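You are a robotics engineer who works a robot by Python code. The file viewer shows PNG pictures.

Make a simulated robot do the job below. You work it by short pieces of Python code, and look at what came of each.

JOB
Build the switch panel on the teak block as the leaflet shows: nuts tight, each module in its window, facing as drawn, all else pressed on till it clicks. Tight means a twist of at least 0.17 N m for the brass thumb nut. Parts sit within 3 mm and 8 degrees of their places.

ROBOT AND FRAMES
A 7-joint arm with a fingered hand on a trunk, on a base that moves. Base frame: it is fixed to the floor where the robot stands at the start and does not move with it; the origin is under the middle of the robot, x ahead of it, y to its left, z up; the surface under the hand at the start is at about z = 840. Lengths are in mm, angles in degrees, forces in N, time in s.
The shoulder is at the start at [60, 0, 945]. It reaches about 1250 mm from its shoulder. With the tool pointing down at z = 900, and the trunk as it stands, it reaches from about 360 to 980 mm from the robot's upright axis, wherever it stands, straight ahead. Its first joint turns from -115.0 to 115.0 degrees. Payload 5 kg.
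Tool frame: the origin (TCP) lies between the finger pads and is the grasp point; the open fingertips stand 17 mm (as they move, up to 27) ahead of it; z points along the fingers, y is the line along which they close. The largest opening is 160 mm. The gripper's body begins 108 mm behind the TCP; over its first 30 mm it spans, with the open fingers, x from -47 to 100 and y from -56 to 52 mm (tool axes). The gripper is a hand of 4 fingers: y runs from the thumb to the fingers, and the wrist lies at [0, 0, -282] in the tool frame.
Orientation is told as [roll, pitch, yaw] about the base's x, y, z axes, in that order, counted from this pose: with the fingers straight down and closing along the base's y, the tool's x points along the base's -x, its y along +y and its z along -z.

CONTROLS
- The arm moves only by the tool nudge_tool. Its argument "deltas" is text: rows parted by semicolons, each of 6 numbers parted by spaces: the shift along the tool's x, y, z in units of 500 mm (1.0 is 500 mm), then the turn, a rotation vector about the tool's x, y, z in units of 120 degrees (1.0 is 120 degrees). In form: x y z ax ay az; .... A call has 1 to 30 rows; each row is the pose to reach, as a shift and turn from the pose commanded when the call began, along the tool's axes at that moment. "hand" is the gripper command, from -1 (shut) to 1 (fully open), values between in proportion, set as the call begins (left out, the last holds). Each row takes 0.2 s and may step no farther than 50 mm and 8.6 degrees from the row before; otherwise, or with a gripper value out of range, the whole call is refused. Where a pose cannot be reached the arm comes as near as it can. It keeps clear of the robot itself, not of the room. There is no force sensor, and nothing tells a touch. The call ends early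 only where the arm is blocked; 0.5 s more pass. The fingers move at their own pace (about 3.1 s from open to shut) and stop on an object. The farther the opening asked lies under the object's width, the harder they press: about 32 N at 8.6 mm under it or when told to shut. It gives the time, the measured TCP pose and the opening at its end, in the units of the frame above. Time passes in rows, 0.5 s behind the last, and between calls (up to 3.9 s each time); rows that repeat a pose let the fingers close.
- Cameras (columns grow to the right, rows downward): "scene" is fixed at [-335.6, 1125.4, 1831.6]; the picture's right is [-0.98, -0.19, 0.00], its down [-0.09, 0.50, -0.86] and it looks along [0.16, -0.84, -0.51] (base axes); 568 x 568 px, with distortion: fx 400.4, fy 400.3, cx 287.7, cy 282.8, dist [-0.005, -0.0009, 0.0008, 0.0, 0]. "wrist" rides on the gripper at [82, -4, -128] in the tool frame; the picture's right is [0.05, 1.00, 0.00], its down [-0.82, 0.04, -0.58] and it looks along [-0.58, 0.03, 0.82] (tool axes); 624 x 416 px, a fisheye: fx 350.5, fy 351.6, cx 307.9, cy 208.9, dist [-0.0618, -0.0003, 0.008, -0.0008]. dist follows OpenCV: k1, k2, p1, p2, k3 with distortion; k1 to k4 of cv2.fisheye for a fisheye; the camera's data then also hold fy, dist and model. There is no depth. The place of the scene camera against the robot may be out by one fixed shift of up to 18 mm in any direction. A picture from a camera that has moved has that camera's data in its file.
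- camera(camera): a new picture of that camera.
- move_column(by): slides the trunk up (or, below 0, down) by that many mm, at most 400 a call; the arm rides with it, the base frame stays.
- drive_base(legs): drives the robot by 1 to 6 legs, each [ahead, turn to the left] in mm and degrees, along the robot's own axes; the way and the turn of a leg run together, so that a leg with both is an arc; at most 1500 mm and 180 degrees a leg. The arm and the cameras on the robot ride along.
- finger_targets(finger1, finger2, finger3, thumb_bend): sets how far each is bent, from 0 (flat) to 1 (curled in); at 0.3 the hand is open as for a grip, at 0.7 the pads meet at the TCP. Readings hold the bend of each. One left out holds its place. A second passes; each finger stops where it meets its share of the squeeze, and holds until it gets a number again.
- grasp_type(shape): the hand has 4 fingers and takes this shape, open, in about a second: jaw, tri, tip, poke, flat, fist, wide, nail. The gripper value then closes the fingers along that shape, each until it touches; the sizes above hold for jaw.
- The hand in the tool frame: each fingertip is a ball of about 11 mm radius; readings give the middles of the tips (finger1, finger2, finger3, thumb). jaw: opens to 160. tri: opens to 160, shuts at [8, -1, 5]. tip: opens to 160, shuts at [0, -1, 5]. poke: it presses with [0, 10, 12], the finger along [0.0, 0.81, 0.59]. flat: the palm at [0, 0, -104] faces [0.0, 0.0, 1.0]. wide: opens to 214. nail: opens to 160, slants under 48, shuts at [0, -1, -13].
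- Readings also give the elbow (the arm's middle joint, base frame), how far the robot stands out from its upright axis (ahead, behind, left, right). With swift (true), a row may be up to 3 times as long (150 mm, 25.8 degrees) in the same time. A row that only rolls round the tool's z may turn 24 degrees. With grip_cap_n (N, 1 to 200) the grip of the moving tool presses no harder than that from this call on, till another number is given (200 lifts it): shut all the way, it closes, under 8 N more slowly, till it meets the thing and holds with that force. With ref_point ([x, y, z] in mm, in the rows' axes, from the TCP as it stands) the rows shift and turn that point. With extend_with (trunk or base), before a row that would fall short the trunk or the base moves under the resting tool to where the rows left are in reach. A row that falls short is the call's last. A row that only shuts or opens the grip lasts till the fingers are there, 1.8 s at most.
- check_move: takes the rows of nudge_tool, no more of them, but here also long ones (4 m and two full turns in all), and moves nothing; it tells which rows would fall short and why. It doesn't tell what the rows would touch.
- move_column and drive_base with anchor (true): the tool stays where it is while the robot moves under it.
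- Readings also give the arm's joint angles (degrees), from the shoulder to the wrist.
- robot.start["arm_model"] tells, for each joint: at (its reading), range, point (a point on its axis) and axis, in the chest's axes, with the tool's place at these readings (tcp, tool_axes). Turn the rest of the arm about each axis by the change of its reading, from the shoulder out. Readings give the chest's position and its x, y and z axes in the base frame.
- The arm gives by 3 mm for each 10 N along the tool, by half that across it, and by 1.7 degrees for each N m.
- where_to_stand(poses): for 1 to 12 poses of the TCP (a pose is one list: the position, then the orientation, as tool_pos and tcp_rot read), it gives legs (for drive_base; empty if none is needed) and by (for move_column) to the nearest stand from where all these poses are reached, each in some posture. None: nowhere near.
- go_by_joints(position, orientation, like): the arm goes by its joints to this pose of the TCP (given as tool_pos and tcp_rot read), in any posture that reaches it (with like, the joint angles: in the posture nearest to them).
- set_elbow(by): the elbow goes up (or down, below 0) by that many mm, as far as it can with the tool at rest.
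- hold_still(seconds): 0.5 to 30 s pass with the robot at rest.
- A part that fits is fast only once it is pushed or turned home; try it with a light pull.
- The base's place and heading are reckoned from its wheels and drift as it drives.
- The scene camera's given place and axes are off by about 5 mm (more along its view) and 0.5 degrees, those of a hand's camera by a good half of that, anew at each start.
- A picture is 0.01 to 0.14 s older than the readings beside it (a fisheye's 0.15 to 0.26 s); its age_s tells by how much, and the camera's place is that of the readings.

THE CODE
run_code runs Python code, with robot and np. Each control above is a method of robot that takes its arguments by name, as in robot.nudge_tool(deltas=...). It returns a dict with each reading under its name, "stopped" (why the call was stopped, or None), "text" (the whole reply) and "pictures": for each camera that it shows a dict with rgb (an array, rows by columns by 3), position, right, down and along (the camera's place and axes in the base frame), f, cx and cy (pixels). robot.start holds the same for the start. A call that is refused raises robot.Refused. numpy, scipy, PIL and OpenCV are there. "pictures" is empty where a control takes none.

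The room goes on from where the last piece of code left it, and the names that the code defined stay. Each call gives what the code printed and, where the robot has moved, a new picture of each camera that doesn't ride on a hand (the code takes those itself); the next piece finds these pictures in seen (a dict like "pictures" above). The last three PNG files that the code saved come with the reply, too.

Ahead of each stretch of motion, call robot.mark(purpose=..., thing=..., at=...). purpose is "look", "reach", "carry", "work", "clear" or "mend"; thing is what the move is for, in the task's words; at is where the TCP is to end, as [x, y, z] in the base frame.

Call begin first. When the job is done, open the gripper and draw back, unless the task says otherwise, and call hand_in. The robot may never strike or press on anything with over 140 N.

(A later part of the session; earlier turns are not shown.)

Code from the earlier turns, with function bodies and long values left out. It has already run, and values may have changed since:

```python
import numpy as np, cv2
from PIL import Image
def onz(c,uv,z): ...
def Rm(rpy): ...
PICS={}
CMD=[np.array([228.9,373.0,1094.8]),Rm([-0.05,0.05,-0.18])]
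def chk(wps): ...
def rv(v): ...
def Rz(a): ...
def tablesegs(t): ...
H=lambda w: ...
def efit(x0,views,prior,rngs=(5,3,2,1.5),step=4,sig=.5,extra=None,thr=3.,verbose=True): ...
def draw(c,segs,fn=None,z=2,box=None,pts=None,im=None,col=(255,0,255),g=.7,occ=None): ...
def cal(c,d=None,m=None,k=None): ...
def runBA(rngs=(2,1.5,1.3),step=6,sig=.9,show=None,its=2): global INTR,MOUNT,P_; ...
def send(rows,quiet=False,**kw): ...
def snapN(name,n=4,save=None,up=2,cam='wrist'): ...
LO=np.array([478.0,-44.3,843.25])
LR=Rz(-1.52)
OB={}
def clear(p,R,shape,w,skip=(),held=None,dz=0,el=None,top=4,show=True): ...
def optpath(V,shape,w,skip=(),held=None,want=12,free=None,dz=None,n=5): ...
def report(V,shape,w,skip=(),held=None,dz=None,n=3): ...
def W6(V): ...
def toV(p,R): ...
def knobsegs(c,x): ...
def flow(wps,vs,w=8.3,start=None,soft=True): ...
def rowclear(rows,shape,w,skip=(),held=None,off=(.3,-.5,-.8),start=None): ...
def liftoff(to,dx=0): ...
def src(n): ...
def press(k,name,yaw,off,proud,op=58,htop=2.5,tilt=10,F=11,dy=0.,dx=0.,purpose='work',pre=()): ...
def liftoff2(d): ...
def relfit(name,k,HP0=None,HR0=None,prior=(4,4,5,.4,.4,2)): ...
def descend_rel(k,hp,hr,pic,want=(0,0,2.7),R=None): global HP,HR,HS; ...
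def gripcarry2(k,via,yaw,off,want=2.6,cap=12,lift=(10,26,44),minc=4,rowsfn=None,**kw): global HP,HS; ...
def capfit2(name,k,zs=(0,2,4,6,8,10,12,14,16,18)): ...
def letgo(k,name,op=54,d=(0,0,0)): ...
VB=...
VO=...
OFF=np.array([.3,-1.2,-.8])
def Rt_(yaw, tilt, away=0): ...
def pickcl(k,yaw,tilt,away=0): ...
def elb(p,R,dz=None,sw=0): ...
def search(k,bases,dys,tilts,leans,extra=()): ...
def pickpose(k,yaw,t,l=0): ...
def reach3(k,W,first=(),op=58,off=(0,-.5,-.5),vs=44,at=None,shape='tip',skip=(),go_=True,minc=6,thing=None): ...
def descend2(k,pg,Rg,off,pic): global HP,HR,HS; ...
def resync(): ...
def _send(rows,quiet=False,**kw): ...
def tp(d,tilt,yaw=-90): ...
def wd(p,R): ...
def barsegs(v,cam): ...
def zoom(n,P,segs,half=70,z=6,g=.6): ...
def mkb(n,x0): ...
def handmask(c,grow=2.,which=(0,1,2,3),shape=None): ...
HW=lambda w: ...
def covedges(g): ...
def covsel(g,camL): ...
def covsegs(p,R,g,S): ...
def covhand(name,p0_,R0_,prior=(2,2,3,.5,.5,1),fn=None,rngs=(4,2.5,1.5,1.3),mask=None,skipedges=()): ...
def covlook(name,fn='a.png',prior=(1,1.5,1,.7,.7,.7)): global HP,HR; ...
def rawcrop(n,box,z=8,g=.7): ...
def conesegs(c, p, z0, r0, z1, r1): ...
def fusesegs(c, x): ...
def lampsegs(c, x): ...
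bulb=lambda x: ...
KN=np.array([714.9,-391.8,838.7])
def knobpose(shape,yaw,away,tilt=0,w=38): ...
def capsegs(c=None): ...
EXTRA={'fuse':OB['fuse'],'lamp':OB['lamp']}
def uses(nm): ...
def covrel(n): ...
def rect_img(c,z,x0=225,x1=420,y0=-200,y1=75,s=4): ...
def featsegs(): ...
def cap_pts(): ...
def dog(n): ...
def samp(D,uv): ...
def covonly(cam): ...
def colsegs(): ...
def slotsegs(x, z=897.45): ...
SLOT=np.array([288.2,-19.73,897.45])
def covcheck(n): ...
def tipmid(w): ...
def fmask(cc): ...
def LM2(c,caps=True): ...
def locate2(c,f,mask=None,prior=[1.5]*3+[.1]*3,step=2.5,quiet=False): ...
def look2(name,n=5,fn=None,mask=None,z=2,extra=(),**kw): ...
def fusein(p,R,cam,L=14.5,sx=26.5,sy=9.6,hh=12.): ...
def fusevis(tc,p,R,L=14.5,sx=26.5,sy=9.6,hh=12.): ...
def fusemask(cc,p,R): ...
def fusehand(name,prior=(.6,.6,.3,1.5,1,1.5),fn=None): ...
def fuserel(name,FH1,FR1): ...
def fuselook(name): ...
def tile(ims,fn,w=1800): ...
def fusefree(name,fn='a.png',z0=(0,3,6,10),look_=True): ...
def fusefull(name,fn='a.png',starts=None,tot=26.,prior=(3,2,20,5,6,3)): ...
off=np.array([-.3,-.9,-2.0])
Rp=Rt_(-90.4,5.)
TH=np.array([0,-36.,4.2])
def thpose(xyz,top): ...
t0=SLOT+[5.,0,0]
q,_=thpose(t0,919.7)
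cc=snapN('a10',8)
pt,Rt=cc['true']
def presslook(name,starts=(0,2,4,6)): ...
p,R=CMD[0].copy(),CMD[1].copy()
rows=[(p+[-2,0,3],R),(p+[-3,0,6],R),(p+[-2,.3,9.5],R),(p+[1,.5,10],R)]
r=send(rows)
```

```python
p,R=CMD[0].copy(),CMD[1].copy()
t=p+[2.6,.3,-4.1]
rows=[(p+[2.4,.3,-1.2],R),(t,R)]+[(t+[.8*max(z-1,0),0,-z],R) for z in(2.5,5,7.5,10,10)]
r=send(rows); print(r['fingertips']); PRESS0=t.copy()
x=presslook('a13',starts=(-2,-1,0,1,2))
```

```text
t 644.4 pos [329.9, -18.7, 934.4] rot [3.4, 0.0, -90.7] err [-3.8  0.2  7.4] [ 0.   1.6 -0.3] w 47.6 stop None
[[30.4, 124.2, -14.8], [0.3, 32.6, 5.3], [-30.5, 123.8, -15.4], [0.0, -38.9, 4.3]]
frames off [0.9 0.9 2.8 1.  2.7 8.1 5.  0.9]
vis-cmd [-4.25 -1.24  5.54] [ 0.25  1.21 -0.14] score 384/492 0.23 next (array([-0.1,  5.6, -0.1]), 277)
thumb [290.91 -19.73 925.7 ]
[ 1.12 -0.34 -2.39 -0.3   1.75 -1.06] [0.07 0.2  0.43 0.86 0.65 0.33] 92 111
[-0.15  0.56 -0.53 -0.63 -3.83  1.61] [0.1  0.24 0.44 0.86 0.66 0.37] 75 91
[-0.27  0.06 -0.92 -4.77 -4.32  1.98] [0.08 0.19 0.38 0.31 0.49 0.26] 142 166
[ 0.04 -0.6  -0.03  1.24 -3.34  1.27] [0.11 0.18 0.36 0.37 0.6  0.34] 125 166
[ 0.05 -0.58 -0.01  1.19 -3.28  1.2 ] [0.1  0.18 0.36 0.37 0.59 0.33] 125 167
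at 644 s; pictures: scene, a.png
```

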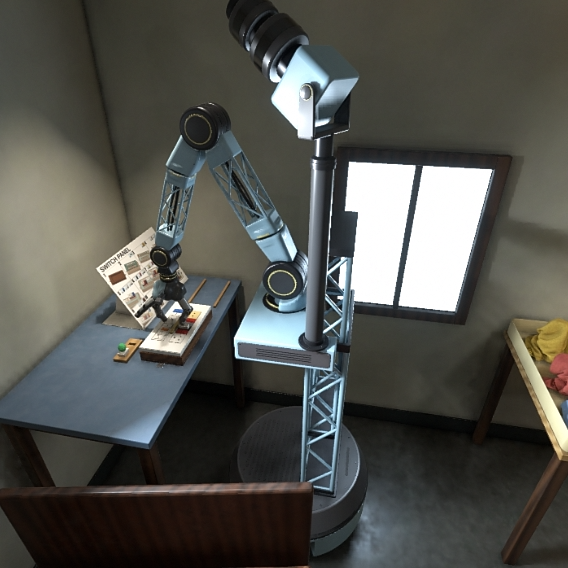

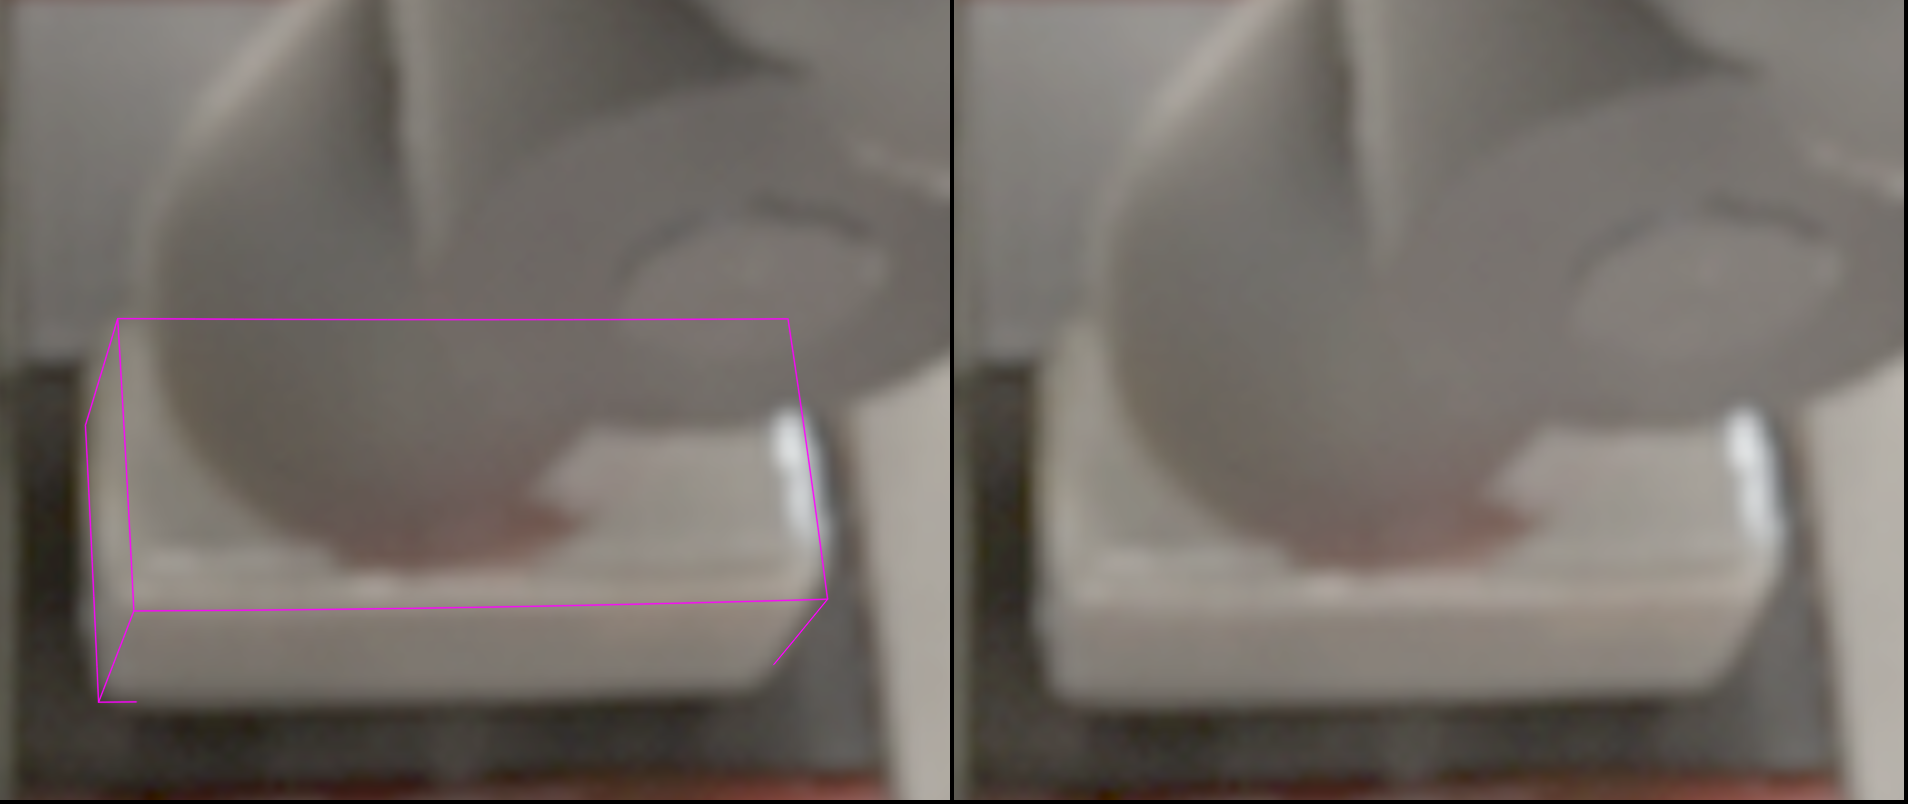

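```python
p,R=CMD[0].copy(),CMD[1].copy(); t=PRESS0
r=send([(t+[8.6,0,-12.8],R),(t+[8.6,0,-12.8],R)]); print(r['fingertips'])
cc=snapN('a14',6); cc['shape']='tip'; c=locate2(cc,LM2(cc),mask=handmask(cc)); pt,Rt=cc['true']; print('thumb',pt+Rt@np.array(cc['fingertips'][3]))
robot.mark(purpose='clear',thing='white fuse carrier',at=[352,8,962])
rows=[(t+[5.5,0,-8],R),(t+[1.5,0,-3],R),(t+[0,0,3],R),(t+[0,0,11],R)]
rows+=flow([(t+[9,8,21],Rt_(-88,3)),(np.array([352,8,963.]),Rt_(-82,1))],16,start=rows[-1])
r=send(rows,hand=H(40))
cc=snapN('a15',10); cc['shape']='tip'; c=locate2(cc,LM2(cc),mask=handmask(cc))
cc['mask']=handmask(cc,grow=0); x=fusefull('a15',starts=[(0,0,z,0,0,0) for z in (-2,-1,0,1,2)],prior=(2,.4,20,1.,4,1))
draw(c,[],'b.png',z=2.5)
```

```text
t 645.1 pos [330.0, -18.7, 934.0] rot [2.7, 0.1, -90.8] err [-5.1  0.2  9.8] [ 0.1  2.3 -0.4] w 47.1 stop None
[[30.4, 124.2, -14.8], [0.3, 32.6, 5.3], [-30.5, 123.8, -15.4], [-0.9, -36.2, 4.1]]
frames off [10.5  2.4  0.8  8.5  0.7  2.5]
vis-cmd [-5.61 -1.29  8.29] [ 0.23  1.82 -0.13] score 396/501 0.23 next (array([-0. ,  1.1,  0. ]), 324)
thumb [293.57 -20.71 926.4 ]
t 647.4 pos [349.8, 7.6, 964.8] rot [1.2, 0.0, -82.1] err [-2.2 -0.4  1.8] [ 0.  -0.2 -0.1] w 38.7 stop None
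frames off [1.  2.8 1.4 0.5 7.  0.9 5.5 0.5 2.3 2.7]
vis-cmd [-1.1  -1.07 -0.03] [ 0.18 -0.33 -0.11] score 355/423 0.17 next None
[ 0.48 -0.01  0.64 -0.64 -2.19  0.9 ] [0.22 0.36 0.61 0.67 1.3  0.62] 73 93
[ 0.47 -0.02  0.64 -0.75 -2.38  1.01] [0.22 0.36 0.62 0.67 1.28 0.6 ] 74 94
[ 0.32 -0.25  0.28 -1.39 -2.54  1.47] [0.18 0.31 0.57 0.4  1.14 0.55] 122 148
[ 0.32 -0.25  0.28 -1.41 -2.55  1.47] [0.18 0.31 0.57 0.4  1.14 0.55] 122 148
[ 0.32 -0.25  0.29 -1.36 -2.57  1.47] [0.18 0.31 0.57 0.4  1.14 0.55] 121 148
at 647 s; pictures: scene, a.png, b.png
```

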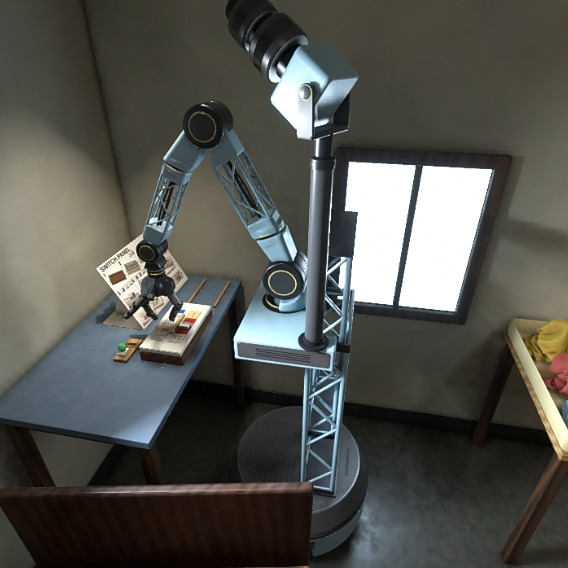

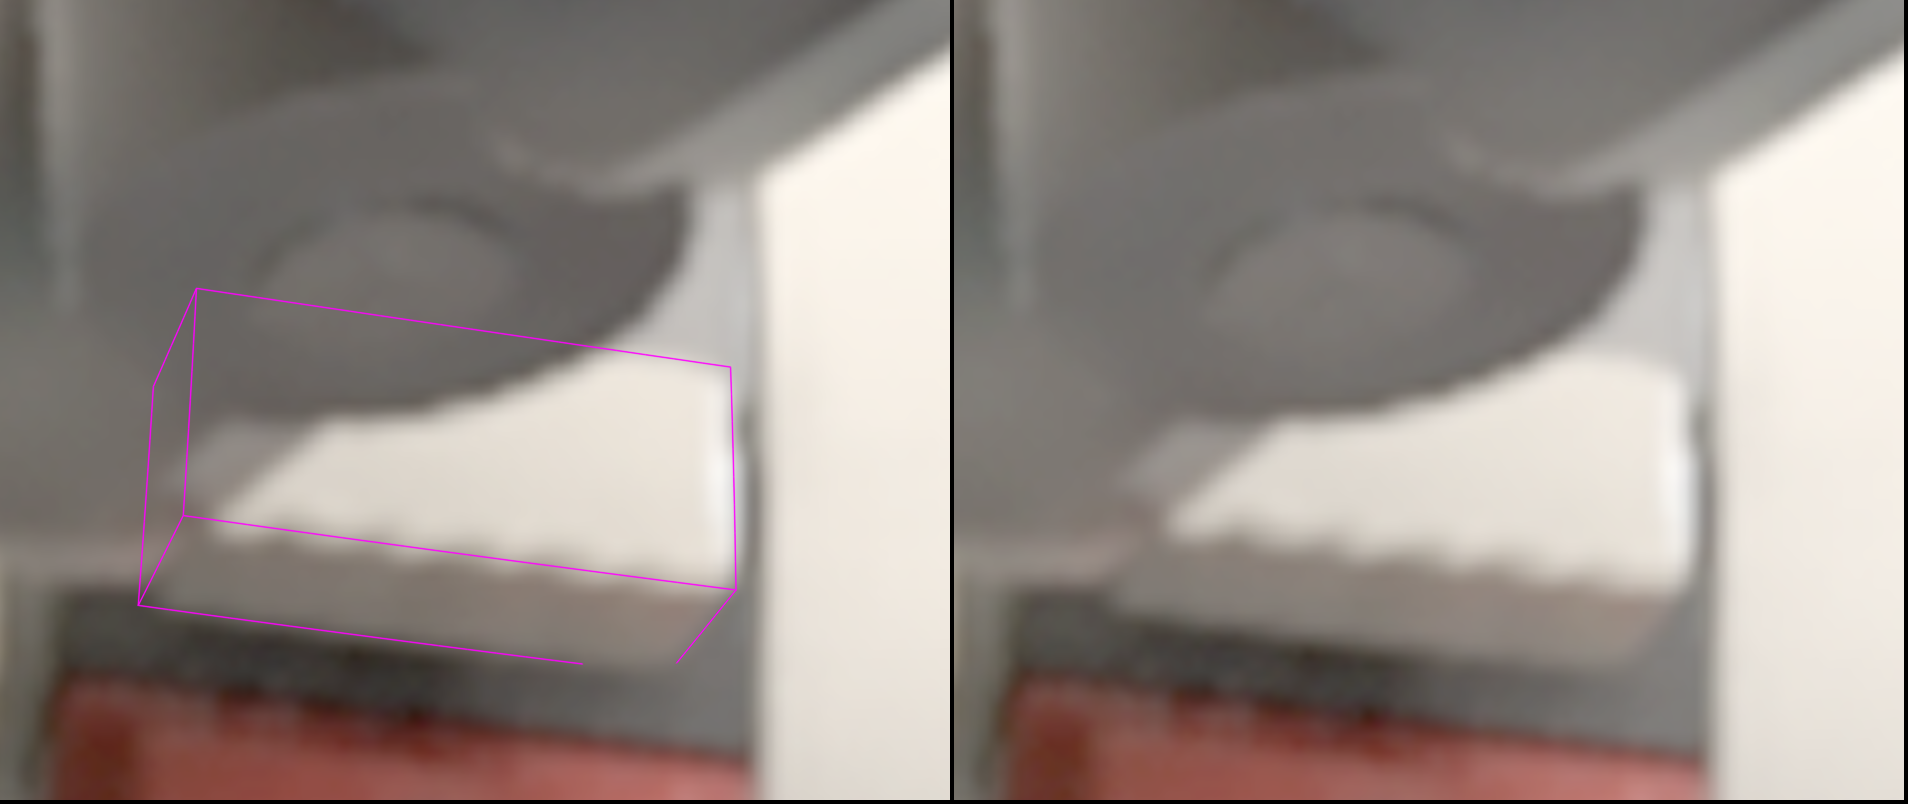

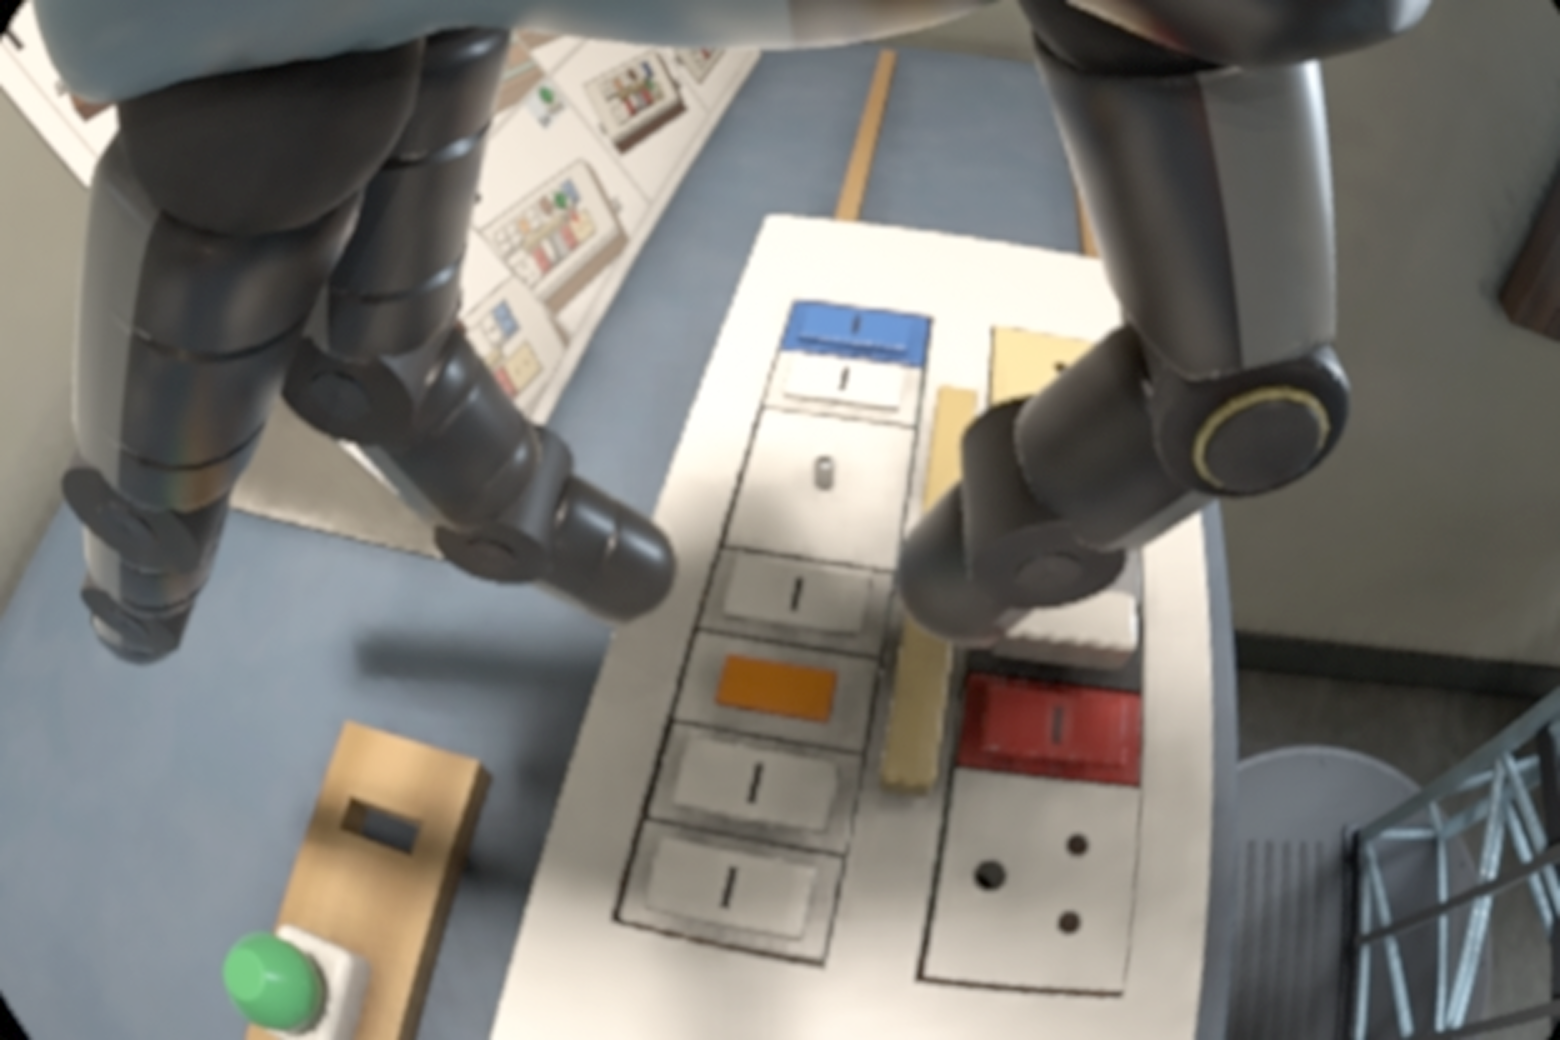

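```python
OB['fuse']=(np.array([288.3,-19.7,904.]),np.eye(3),np.array([18,8,6.6])); EXTRA['fuse']=OB['fuse']
print(np.round(VB,1)); print(np.round(VO,1)); print(OFF)
def kpose(yaw,away,z=0):
    R=Rz(yaw)@rv([0,-away,0])@Rm([0,0,0]); return KN+[0,0,15+z]-R@[0,0,5.],R
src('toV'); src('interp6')
for yaw,away in((13,6.5),(15,6.5),(17,7),(14,6)):
    for z in(0,10,20,30,45):
        p,R=kpose(yaw,away,z); clear(p,R,'tip',38,skip=('knob','table'),el=elb(p,R),top=5)
```

```text
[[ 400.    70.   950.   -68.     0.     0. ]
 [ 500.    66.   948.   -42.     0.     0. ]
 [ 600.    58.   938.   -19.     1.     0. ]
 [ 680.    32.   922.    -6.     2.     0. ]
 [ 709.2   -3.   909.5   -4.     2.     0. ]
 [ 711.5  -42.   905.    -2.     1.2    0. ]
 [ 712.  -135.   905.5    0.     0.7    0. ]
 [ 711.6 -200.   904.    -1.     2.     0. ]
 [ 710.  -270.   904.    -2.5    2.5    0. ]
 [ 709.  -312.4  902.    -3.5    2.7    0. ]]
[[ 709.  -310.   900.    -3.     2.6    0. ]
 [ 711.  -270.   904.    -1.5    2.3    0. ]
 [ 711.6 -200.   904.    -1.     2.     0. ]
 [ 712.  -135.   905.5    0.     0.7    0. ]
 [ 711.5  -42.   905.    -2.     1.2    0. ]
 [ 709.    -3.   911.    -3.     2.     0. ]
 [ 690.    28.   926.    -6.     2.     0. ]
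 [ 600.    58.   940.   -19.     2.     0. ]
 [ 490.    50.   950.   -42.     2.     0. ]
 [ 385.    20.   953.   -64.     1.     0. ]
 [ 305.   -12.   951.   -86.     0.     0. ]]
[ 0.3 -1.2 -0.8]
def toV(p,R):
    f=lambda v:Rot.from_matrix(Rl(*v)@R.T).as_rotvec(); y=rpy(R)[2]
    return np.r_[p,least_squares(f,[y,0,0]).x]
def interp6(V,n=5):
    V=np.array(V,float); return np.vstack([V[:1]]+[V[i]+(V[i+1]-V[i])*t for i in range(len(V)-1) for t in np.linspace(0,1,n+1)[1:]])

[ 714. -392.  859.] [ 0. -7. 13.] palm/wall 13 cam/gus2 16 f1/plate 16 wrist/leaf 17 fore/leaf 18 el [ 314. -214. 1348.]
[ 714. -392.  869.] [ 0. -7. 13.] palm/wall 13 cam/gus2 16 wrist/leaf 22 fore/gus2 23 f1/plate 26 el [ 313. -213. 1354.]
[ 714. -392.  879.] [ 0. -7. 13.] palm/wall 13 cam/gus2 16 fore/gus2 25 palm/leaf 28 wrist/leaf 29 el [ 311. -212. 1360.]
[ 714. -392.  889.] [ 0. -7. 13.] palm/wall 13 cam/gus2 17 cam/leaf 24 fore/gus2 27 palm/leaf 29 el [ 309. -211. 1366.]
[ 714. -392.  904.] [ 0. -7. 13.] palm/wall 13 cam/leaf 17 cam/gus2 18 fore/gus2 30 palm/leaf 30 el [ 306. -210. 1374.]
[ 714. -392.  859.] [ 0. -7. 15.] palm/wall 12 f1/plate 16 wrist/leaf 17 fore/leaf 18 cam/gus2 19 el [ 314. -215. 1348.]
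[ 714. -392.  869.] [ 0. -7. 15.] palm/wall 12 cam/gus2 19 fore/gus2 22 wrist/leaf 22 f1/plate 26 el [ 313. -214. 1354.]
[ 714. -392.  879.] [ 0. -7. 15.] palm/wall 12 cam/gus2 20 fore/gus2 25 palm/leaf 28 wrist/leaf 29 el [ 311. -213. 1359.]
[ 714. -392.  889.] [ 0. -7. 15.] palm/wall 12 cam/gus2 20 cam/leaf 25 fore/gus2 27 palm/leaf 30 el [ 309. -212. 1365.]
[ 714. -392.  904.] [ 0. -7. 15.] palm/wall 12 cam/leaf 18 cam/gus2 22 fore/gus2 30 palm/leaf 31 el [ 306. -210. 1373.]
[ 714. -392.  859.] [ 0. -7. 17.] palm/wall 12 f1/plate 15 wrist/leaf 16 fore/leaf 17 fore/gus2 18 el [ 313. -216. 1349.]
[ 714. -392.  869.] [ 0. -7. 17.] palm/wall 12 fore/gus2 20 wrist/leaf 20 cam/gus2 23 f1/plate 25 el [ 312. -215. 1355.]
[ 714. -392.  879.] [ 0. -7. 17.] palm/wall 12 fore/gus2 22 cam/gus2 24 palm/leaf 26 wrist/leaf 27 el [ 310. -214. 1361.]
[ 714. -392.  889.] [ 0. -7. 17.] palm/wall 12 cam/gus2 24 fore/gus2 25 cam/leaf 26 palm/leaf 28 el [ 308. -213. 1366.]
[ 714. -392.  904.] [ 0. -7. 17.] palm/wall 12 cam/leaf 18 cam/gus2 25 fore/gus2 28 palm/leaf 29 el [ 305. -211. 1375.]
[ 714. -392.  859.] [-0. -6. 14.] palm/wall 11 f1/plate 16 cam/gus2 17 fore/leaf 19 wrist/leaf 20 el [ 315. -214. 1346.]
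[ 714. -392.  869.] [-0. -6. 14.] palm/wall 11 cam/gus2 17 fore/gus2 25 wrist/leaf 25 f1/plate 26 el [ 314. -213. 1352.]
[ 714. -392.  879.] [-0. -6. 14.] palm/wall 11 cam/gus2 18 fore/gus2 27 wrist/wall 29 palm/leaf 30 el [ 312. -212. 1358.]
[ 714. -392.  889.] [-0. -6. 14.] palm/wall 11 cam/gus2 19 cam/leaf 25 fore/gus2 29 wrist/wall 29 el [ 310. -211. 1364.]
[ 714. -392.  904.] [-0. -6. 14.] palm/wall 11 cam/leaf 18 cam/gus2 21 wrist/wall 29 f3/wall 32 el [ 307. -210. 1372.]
at 647 s; pictures: none, as the robot has not moved
```

```python
pK,RK=kpose(12,5.5); vK=toV(pK,RK); print(vK)
V=np.array([[711.6,-200,904,-1,2,0],[711.5,-270,904,0,2.3,0],[713,-330,904,2,2.5,0],[715,-365,904,5,3,.3],[715.5,-388,900,10,4.5,.8],np.r_[pK+[0,0,24],vK[3:]]])
V2=optpath(V,'tip',38,skip=('knob',),want=12); print(np.round(V2,1)); report(V2,'tip',38,skip=('knob',))
```

```text
[ 714.43 -391.9   858.68   12.05    5.38   -1.15]
[[ 711.6 -200.   904.    -1.     2.     0. ]
 [ 711.8 -269.8  903.9    0.1    2.3   -0. ]
 [ 712.2 -329.4  904.5    1.9    2.6   -0. ]
 [ 710.8 -367.4  913.8    3.7    1.7    0.1]
 [ 709.9 -389.8  914.4    7.8    2.1    0.5]
 [ 714.4 -391.9  882.7   12.1    5.4   -1.1]]
[ 712. -200.  904.   -1.    2.    0.] cam/leaf 12 palm/wall 12 f3/wall 16 wrist/wall 19
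[ 712. -223.  904.   -1.    2.   -0.] palm/wall 13 cam/leaf 13 f3/wall 16 wrist/wall 19
[ 712. -247.  904.   -0.    2.   -0.] palm/wall 13 cam/leaf 13 f3/wall 17 wrist/wall 18
[ 712. -270.  904.    0.    2.   -0.] palm/wall 13 cam/leaf 14 f3/wall 18 wrist/wall 18
[ 712. -290.  904.    1.    2.   -0.] palm/wall 13 cam/leaf 14 wrist/wall 18 f3/wall 19
[ 712. -310.  904.    1.    2.   -0.] palm/wall 13 cam/leaf 14 wrist/wall 18 f3/wall 20
[ 712. -329.  905.    2.    3.   -0.] palm/wall 12 cam/leaf 15 wrist/wall 18 f3/wall 20
[ 712. -342.  908.    3.    2.    0.] palm/wall 12 cam/leaf 13 wrist/wall 17 f3/wall 20
[ 711. -355.  911.    3.    2.    0.] palm/wall 11 cam/leaf 12 wrist/wall 15 cam/gus2 16
[ 711. -367.  914.    4.    2.    0.] palm/wall 11 cam/leaf 11 cam/gus2 13 wrist/wall 14
[ 710. -375.  914.    5.    2.    0.] cam/leaf 11 palm/wall 11 cam/gus2 12 wrist/wall 15
[ 710. -382.  914.    6.    2.    0.] cam/gus2 10 cam/leaf 11 palm/wall 11 wrist/wall 16
[ 710. -390.  914.    8.    2.    1.] cam/leaf 10 palm/wall 11 cam/gus2 12 wrist/wall 16
[ 711. -391.  904.    9.    3.   -0.] palm/wall 11 cam/gus2 11 cam/leaf 16 wrist/wall 20
[ 713. -391.  893.   11.    4.   -1.] palm/wall 11 cam/gus2 12 cam/leaf 22 wrist/wall 24
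[ 714. -392.  883.   12.    5.   -1.] palm/wall 11 cam/gus2 15 f2/table 25 th/table 26
at 647 s; pictures: none, as the robot has not moved
```

```python
OFF=np.array([.3,-1.5,-.8])
V=np.array([[420,52,956,-64,0,0]]+list(VB[1:5]))
rows=flow(W6(V),[36,40,40,32,18]); print(len(rows)); rowclear(rows,'tip',38,off=OFF); chk(rows)
robot.mark(purpose='reach',thing='brown knob',at=[714,-392,859])
r=send(rows)
def platesegs():
    p,R,h=OB['plate']; q=lambda a,b:p+R@[a*h[0],b*h[1],h[2]]
    return [(q(1,1),q(1,-1)),(q(1,1),q(-1,1)),(q(1,-1),q(-1,-1))]
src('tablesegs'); print(P_['tab'])
cc=snapN('b1',4); cc['shape']='tip'; c=cal(cc); print(cc['tp'][0])
draw(c,platesegs()+tablesegs(P_['tab']),'a.png',g=.6)
c2=cal(PICS['u2']); draw(c2,platesegs()+tablesegs(P_['tab']),'b.png',g=.6)
```

```text
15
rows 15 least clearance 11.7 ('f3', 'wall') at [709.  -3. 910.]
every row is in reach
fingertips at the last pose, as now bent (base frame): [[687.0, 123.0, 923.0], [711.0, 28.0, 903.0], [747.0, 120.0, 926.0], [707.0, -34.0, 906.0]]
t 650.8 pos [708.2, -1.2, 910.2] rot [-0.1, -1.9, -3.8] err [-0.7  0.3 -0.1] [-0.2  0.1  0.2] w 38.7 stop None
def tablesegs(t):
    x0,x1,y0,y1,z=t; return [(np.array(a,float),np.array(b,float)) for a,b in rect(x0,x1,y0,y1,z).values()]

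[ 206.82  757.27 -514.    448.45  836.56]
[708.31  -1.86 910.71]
at 651 s; pictures: scene, a.png, b.png
```

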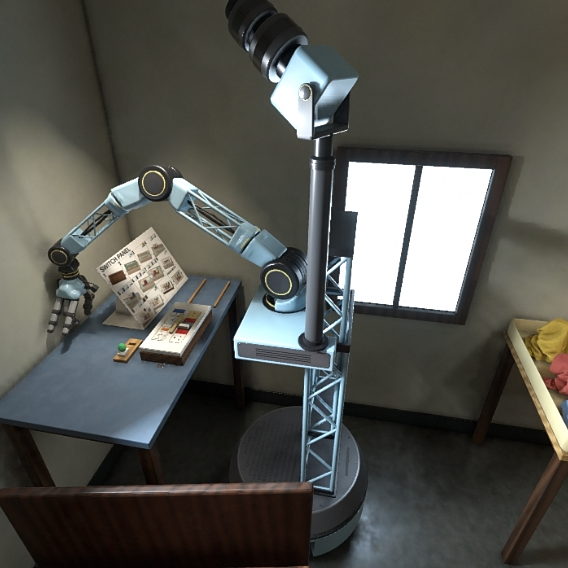

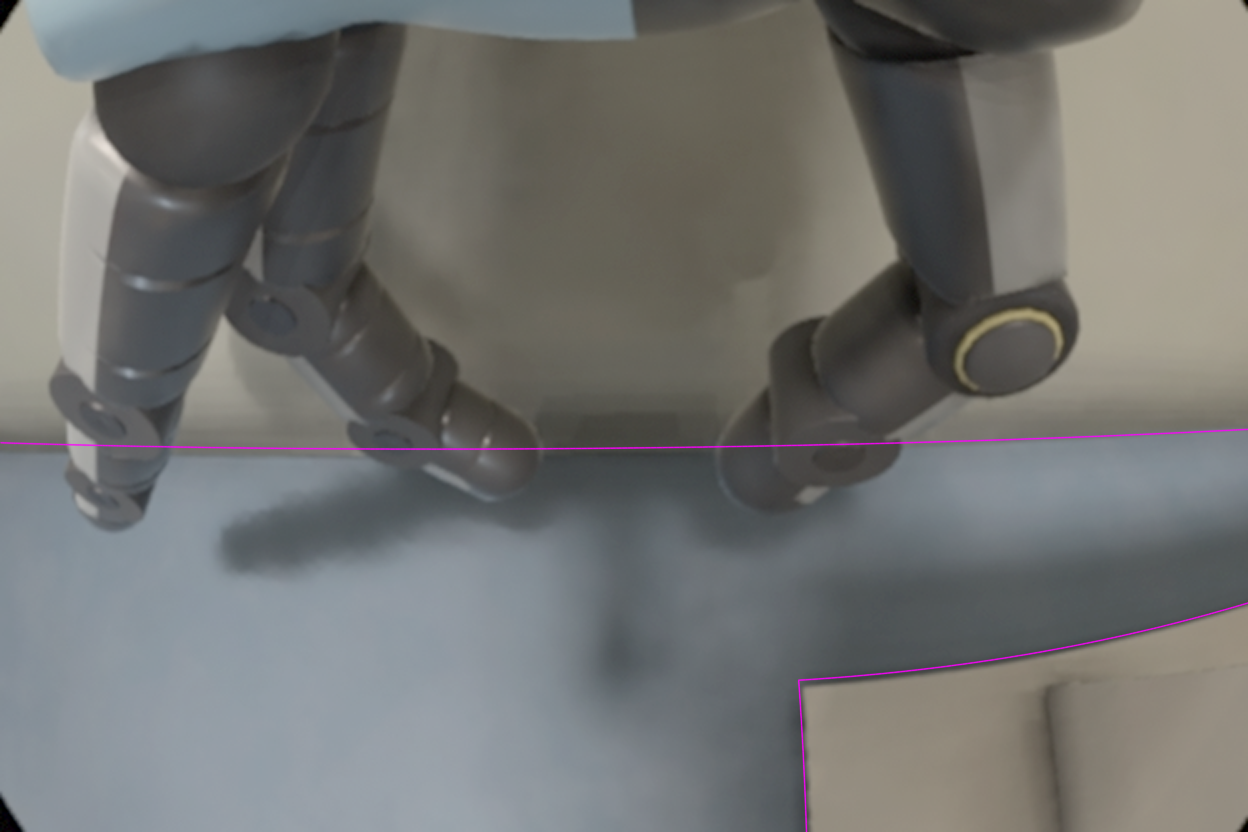

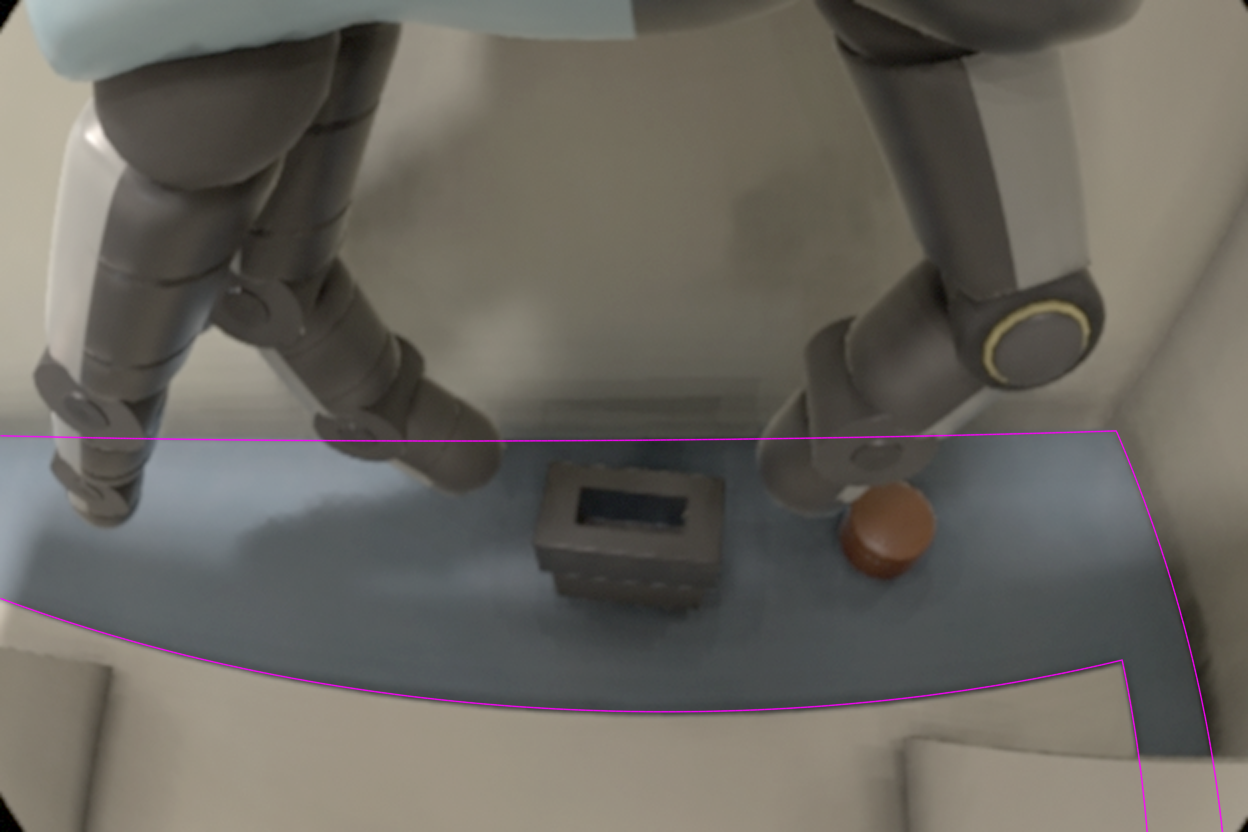

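```python
def LM3(knob=False):
    def g(P):
        t=P['tab']; s=[((t[1],t[2],t[4]),(t[1],300,t[4])),((t[1],t[2],t[4]),(680,t[2],t[4]))]+platesegs()
        return s,None
    return g
for n in ['u1','u2','b1']:
    cc=dict(PICS[n]); cc.pop('d',None); c=locate2(cc,LM3(),mask=handmask(cc),prior=[2,2,1.,.1,.1,.1]); print(n,cc['true'][0],cc['d'][:3],PICS[n].get('true',[None])[0])
PICS['b1']=cc
```

```text
vis-cmd [-1.23 -0.3   0.63] [ 0.37  0.12 -0.1 ] score 207/223 0.14 next (array([-0.1, -1.6,  0.1]), 191)
u1 [706.47  -1.8  910.43] [-0.11  1.46 -0.5 ] [707.06  -2.95 909.9 ]
vis-cmd [ 2.2  -3.36 -1.48] [-0.01  0.05  0.01] score 256/293 0.14 next (array([ 0.2,  3.4, -0.4]), 232)
u2 [ 710.9  -313.46  901.12] [ 2.1  -2.77 -0.79] [ 709.6  -310.69  902.48]
vis-cmd [ 1.97 -0.06  0.82] [ 0.2   0.06 -0.2 ] score 212/238 0.20 next (array([-0.1, -3.5,  0.2]), 200)
b1 [710.87  -1.56 911.12] [2.55 0.3  0.41] None
at 651 s; pictures: none, as the robot has not moved
```

```python
OFF=np.array([1.2,-1.2,-.3])
V=np.array(list(VB[5:8])+list(V2[1:3]))
rows=flow(W6(V),22); print(len(rows)); rowclear(rows,'tip',38,off=OFF); chk(rows)
r=send(rows)
def knoblook(name,fn='a.png',zprior=1.):
    cc=snapN(name,6); cc['shape']='tip'; c=locate2(cc,LM3(),mask=handmask(cc),prior=[2,2,zprior,.1,.1,.1]); print('true',cc['true'][0])
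    cc['mask']=handmask(cc,grow=1); c=cal(cc); best=None
    x,sd=efit([KN[0],KN[1],13.75,13.6],[lambda x:(c,knobsegs(c,x))],[4,4,1,1.5],rngs=(6,4,2.5,1.5,1.3),step=1,thr=1.2); print('knob',x,sd)
    s,_=LM3()(P_); draw(c,s+knobsegs(c,x),fn,g=.55); Image.fromarray(zoom(name,KN+[0,0,8],knobsegs(c,x),half=70,z=9,g=.5)).save('b.png'); return x
x=knoblook('b2')
```

```text
17
rows 17 least clearance 5.8 ('cam', 'gus1') at [ 712. -136.  905.]
every row is in reach
fingertips at the last pose, as now bent (base frame): [[676.0, -206.0, 916.0], [710.0, -298.0, 898.0], [736.0, -203.0, 920.0], [712.0, -361.0, 901.0]]
t 654.7 pos [710.4, -328.9, 905.1] rot [0.0, -2.8, 1.6] err [-0.6 -0.7  0.3] [ 0.1 -0.2 -0.3] w 38.7 stop None
frames off [0.5 4.2 0.5 8.2 1.3 1.5]
vis-cmd [ 2.1  -3.83  0.19] [ 0.11 -0.12 -0.2 ] score 241/255 0.08 next (array([ 0.2,  3.1, -0.3]), 216)
true [ 713.13 -331.98  905.01]
n,med|r| [(83, 0.16)]
knob [ 716.53 -390.96   14.05   14.3 ] [0.12 0.08 0.06 0.25]
at 655 s; pictures: scene, a.png, b.png
```

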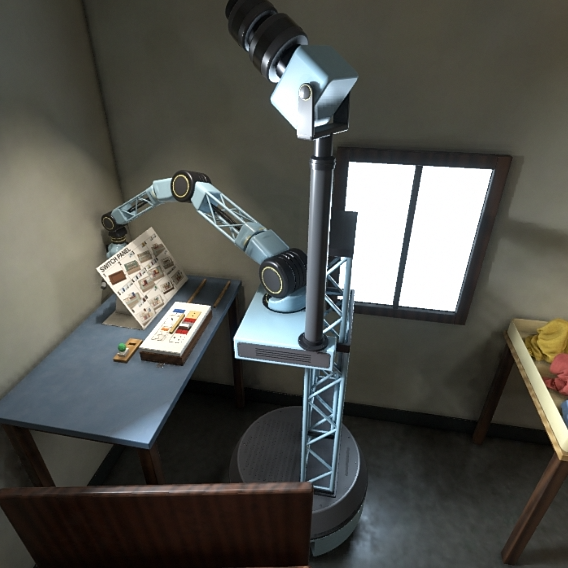

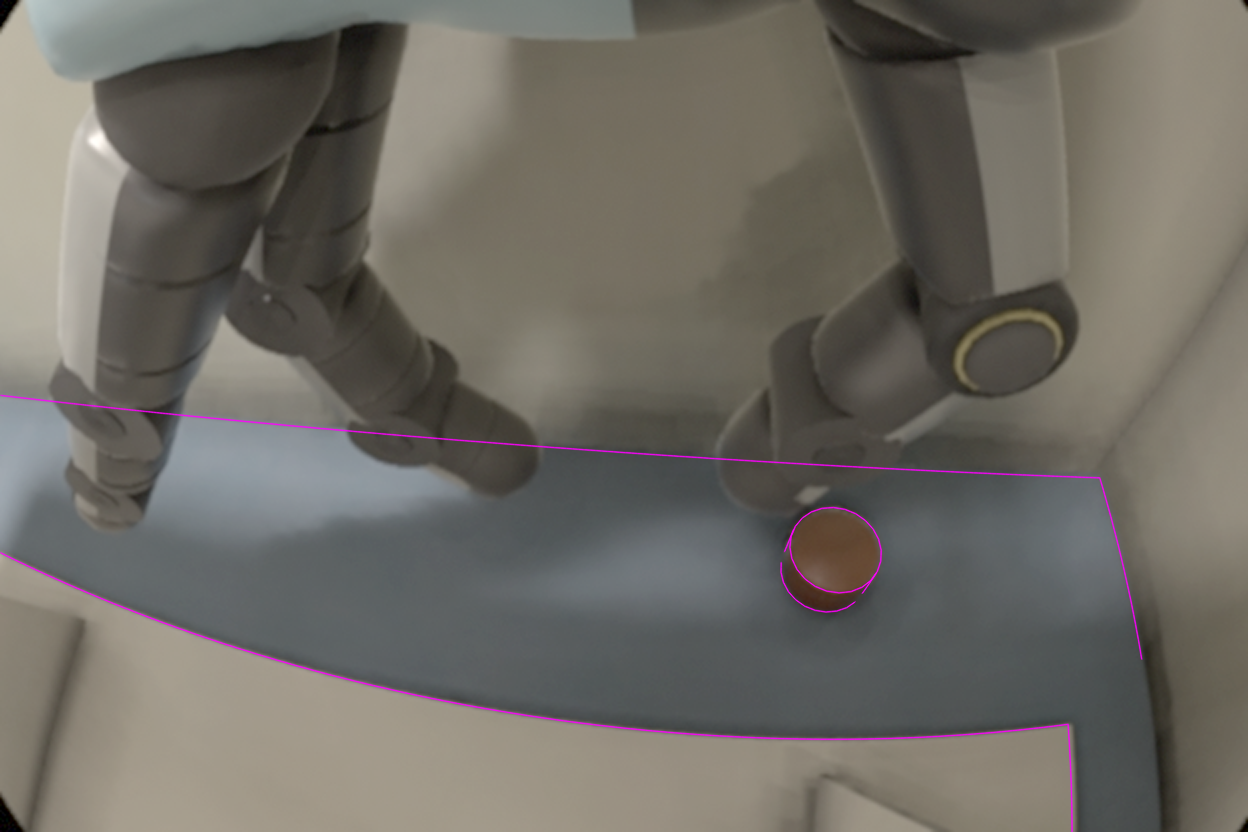

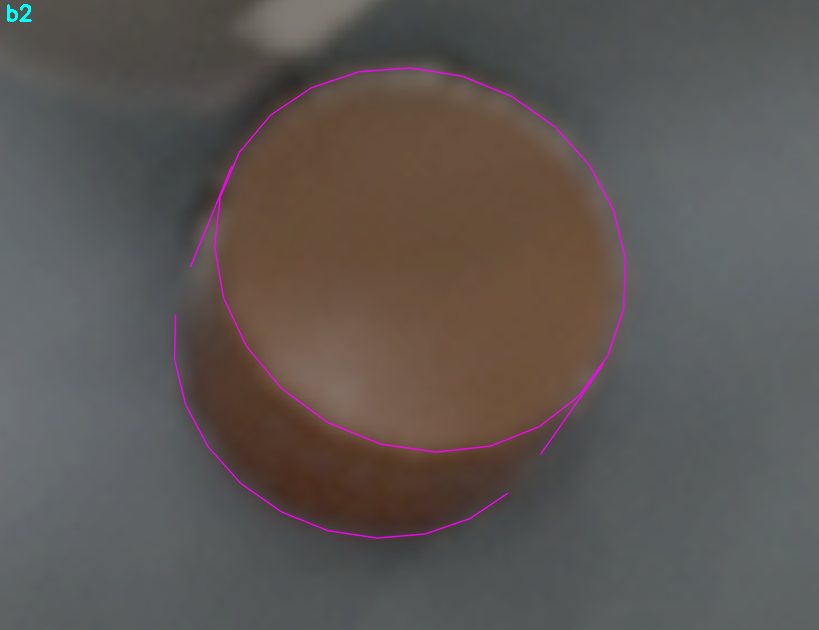

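```python
c=cal(PICS['b2'])
print(onz(c,np.array([[623-822/2,415-773/2]]),843.), onz(c,np.array([[623-84/2,415-619/2]]),843.))
G=lambda y0,x,z:LO+LR@[x,y0,z]
print(G(-341,181.8,0),G(-87.3,181.8,0))
s=[(G(-341+d,181.8,0),G(-341+d,181.8-.294*200,200)) for d in(-2,2)]+[(G(-87.3+d,181.8,0),G(-87.3+d,181.8-.294*200,200)) for d in(-2,2)]+[(G(-339,181.8,0),G(-339,60,0)),(G(-89.3,181.8,0),G(-89.3,60,0))]
draw(c,s,'a.png',g=.55,z=3,box=(0,500,1248,832))
```

```text
[[ 651.69 -388.12  843.  ]] [[ 657.99 -137.97  843.  ]]
[ 650.69 -390.    843.25] [ 657.42 -136.39  843.25]
at 655 s; pictures: a.png
```

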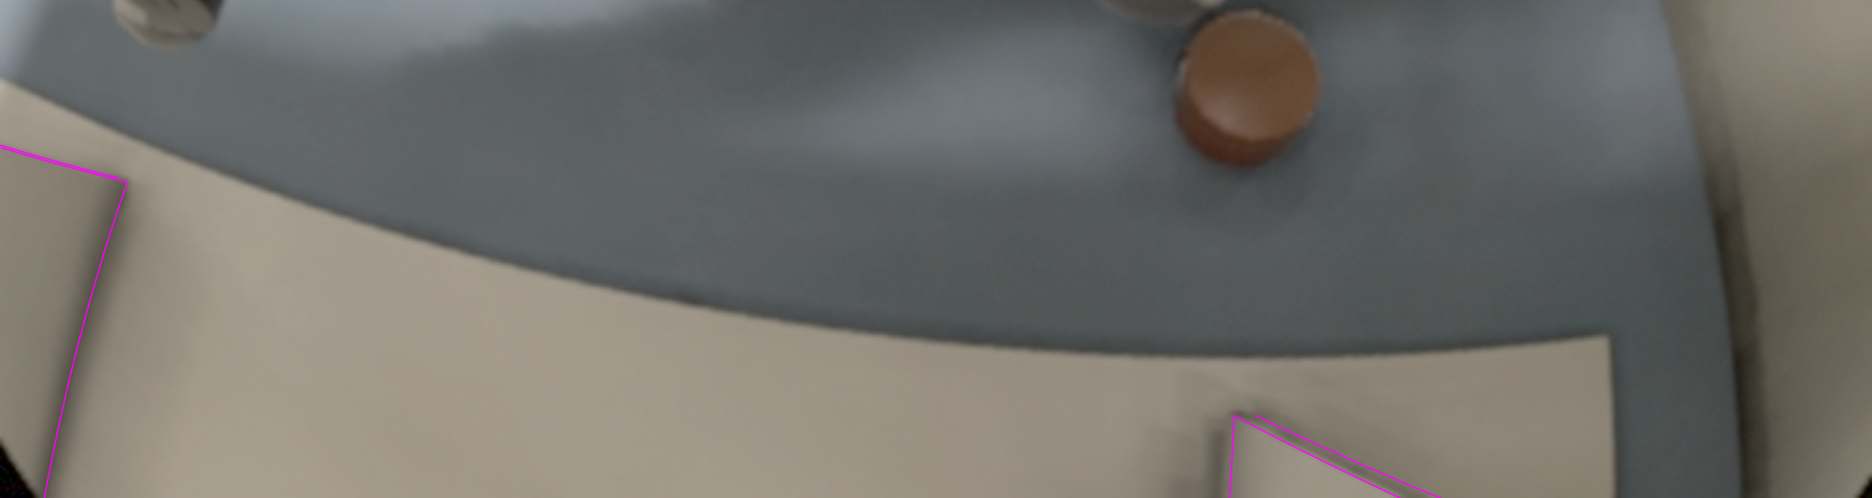

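```python
KN=np.array([716.5,-391.0,838.7]); OB['knob']=(KN+[0,0,7],np.eye(3),np.array([14,14,7.]))
OFF=np.array([2.,-3.4,0.])
pK,RK=kpose(12,6.); vK=toV(pK,RK)
V=np.array([V2[3],V2[4],[712.5,-391,900,10,4,-.3],np.r_[pK+[0,0,22],vK[3:]]])
rows=flow(W6(V),[16,12,12,12]); print(len(rows)); cl=rowclear(rows,'tip',38,off=OFF); chk(rows); assert cl>7
r=send(rows); print(r['fingertips'])
x=knoblook('b3')
```

```text
9
rows 9 least clearance 9.8 ('cam', 'gus2') at [ 710. -384.  913.]
every row is in reach
fingertips at the last pose, as now bent (base frame): [[658.0, -274.0, 890.0], [708.0, -358.0, 874.0], [716.0, -260.0, 898.0], [721.0, -420.0, 877.0]]
t 656.8 pos [714.2, -388.4, 882.3] rot [-0.1, -5.7, 11.9] err [ 0.2 -0.7  1.6] [-0.2  0.3 -0.1] w 38.7 stop None
[[29.8, 123.1, -13.1], [0.1, 29.8, 7.2], [-30.5, 124.4, -13.9], [0.0, -33.6, 4.0]]
frames off [3.7 1.1 1.1 1.5 3.5 1.4]
vis-cmd [ 3.19 -1.63  1.2 ] [-0.07  0.21 -0.02] score 163/173 0.06 next (array([ 0.1,  1.4, -0.1]), 162)
true [ 717.18 -389.34  881.87]
n,med|r| [(84, 0.23)]
knob [ 716.66 -390.3    14.     14.17] [0.12 0.05 0.05 0.22]
at 657 s; pictures: scene, a.png, b.png
```

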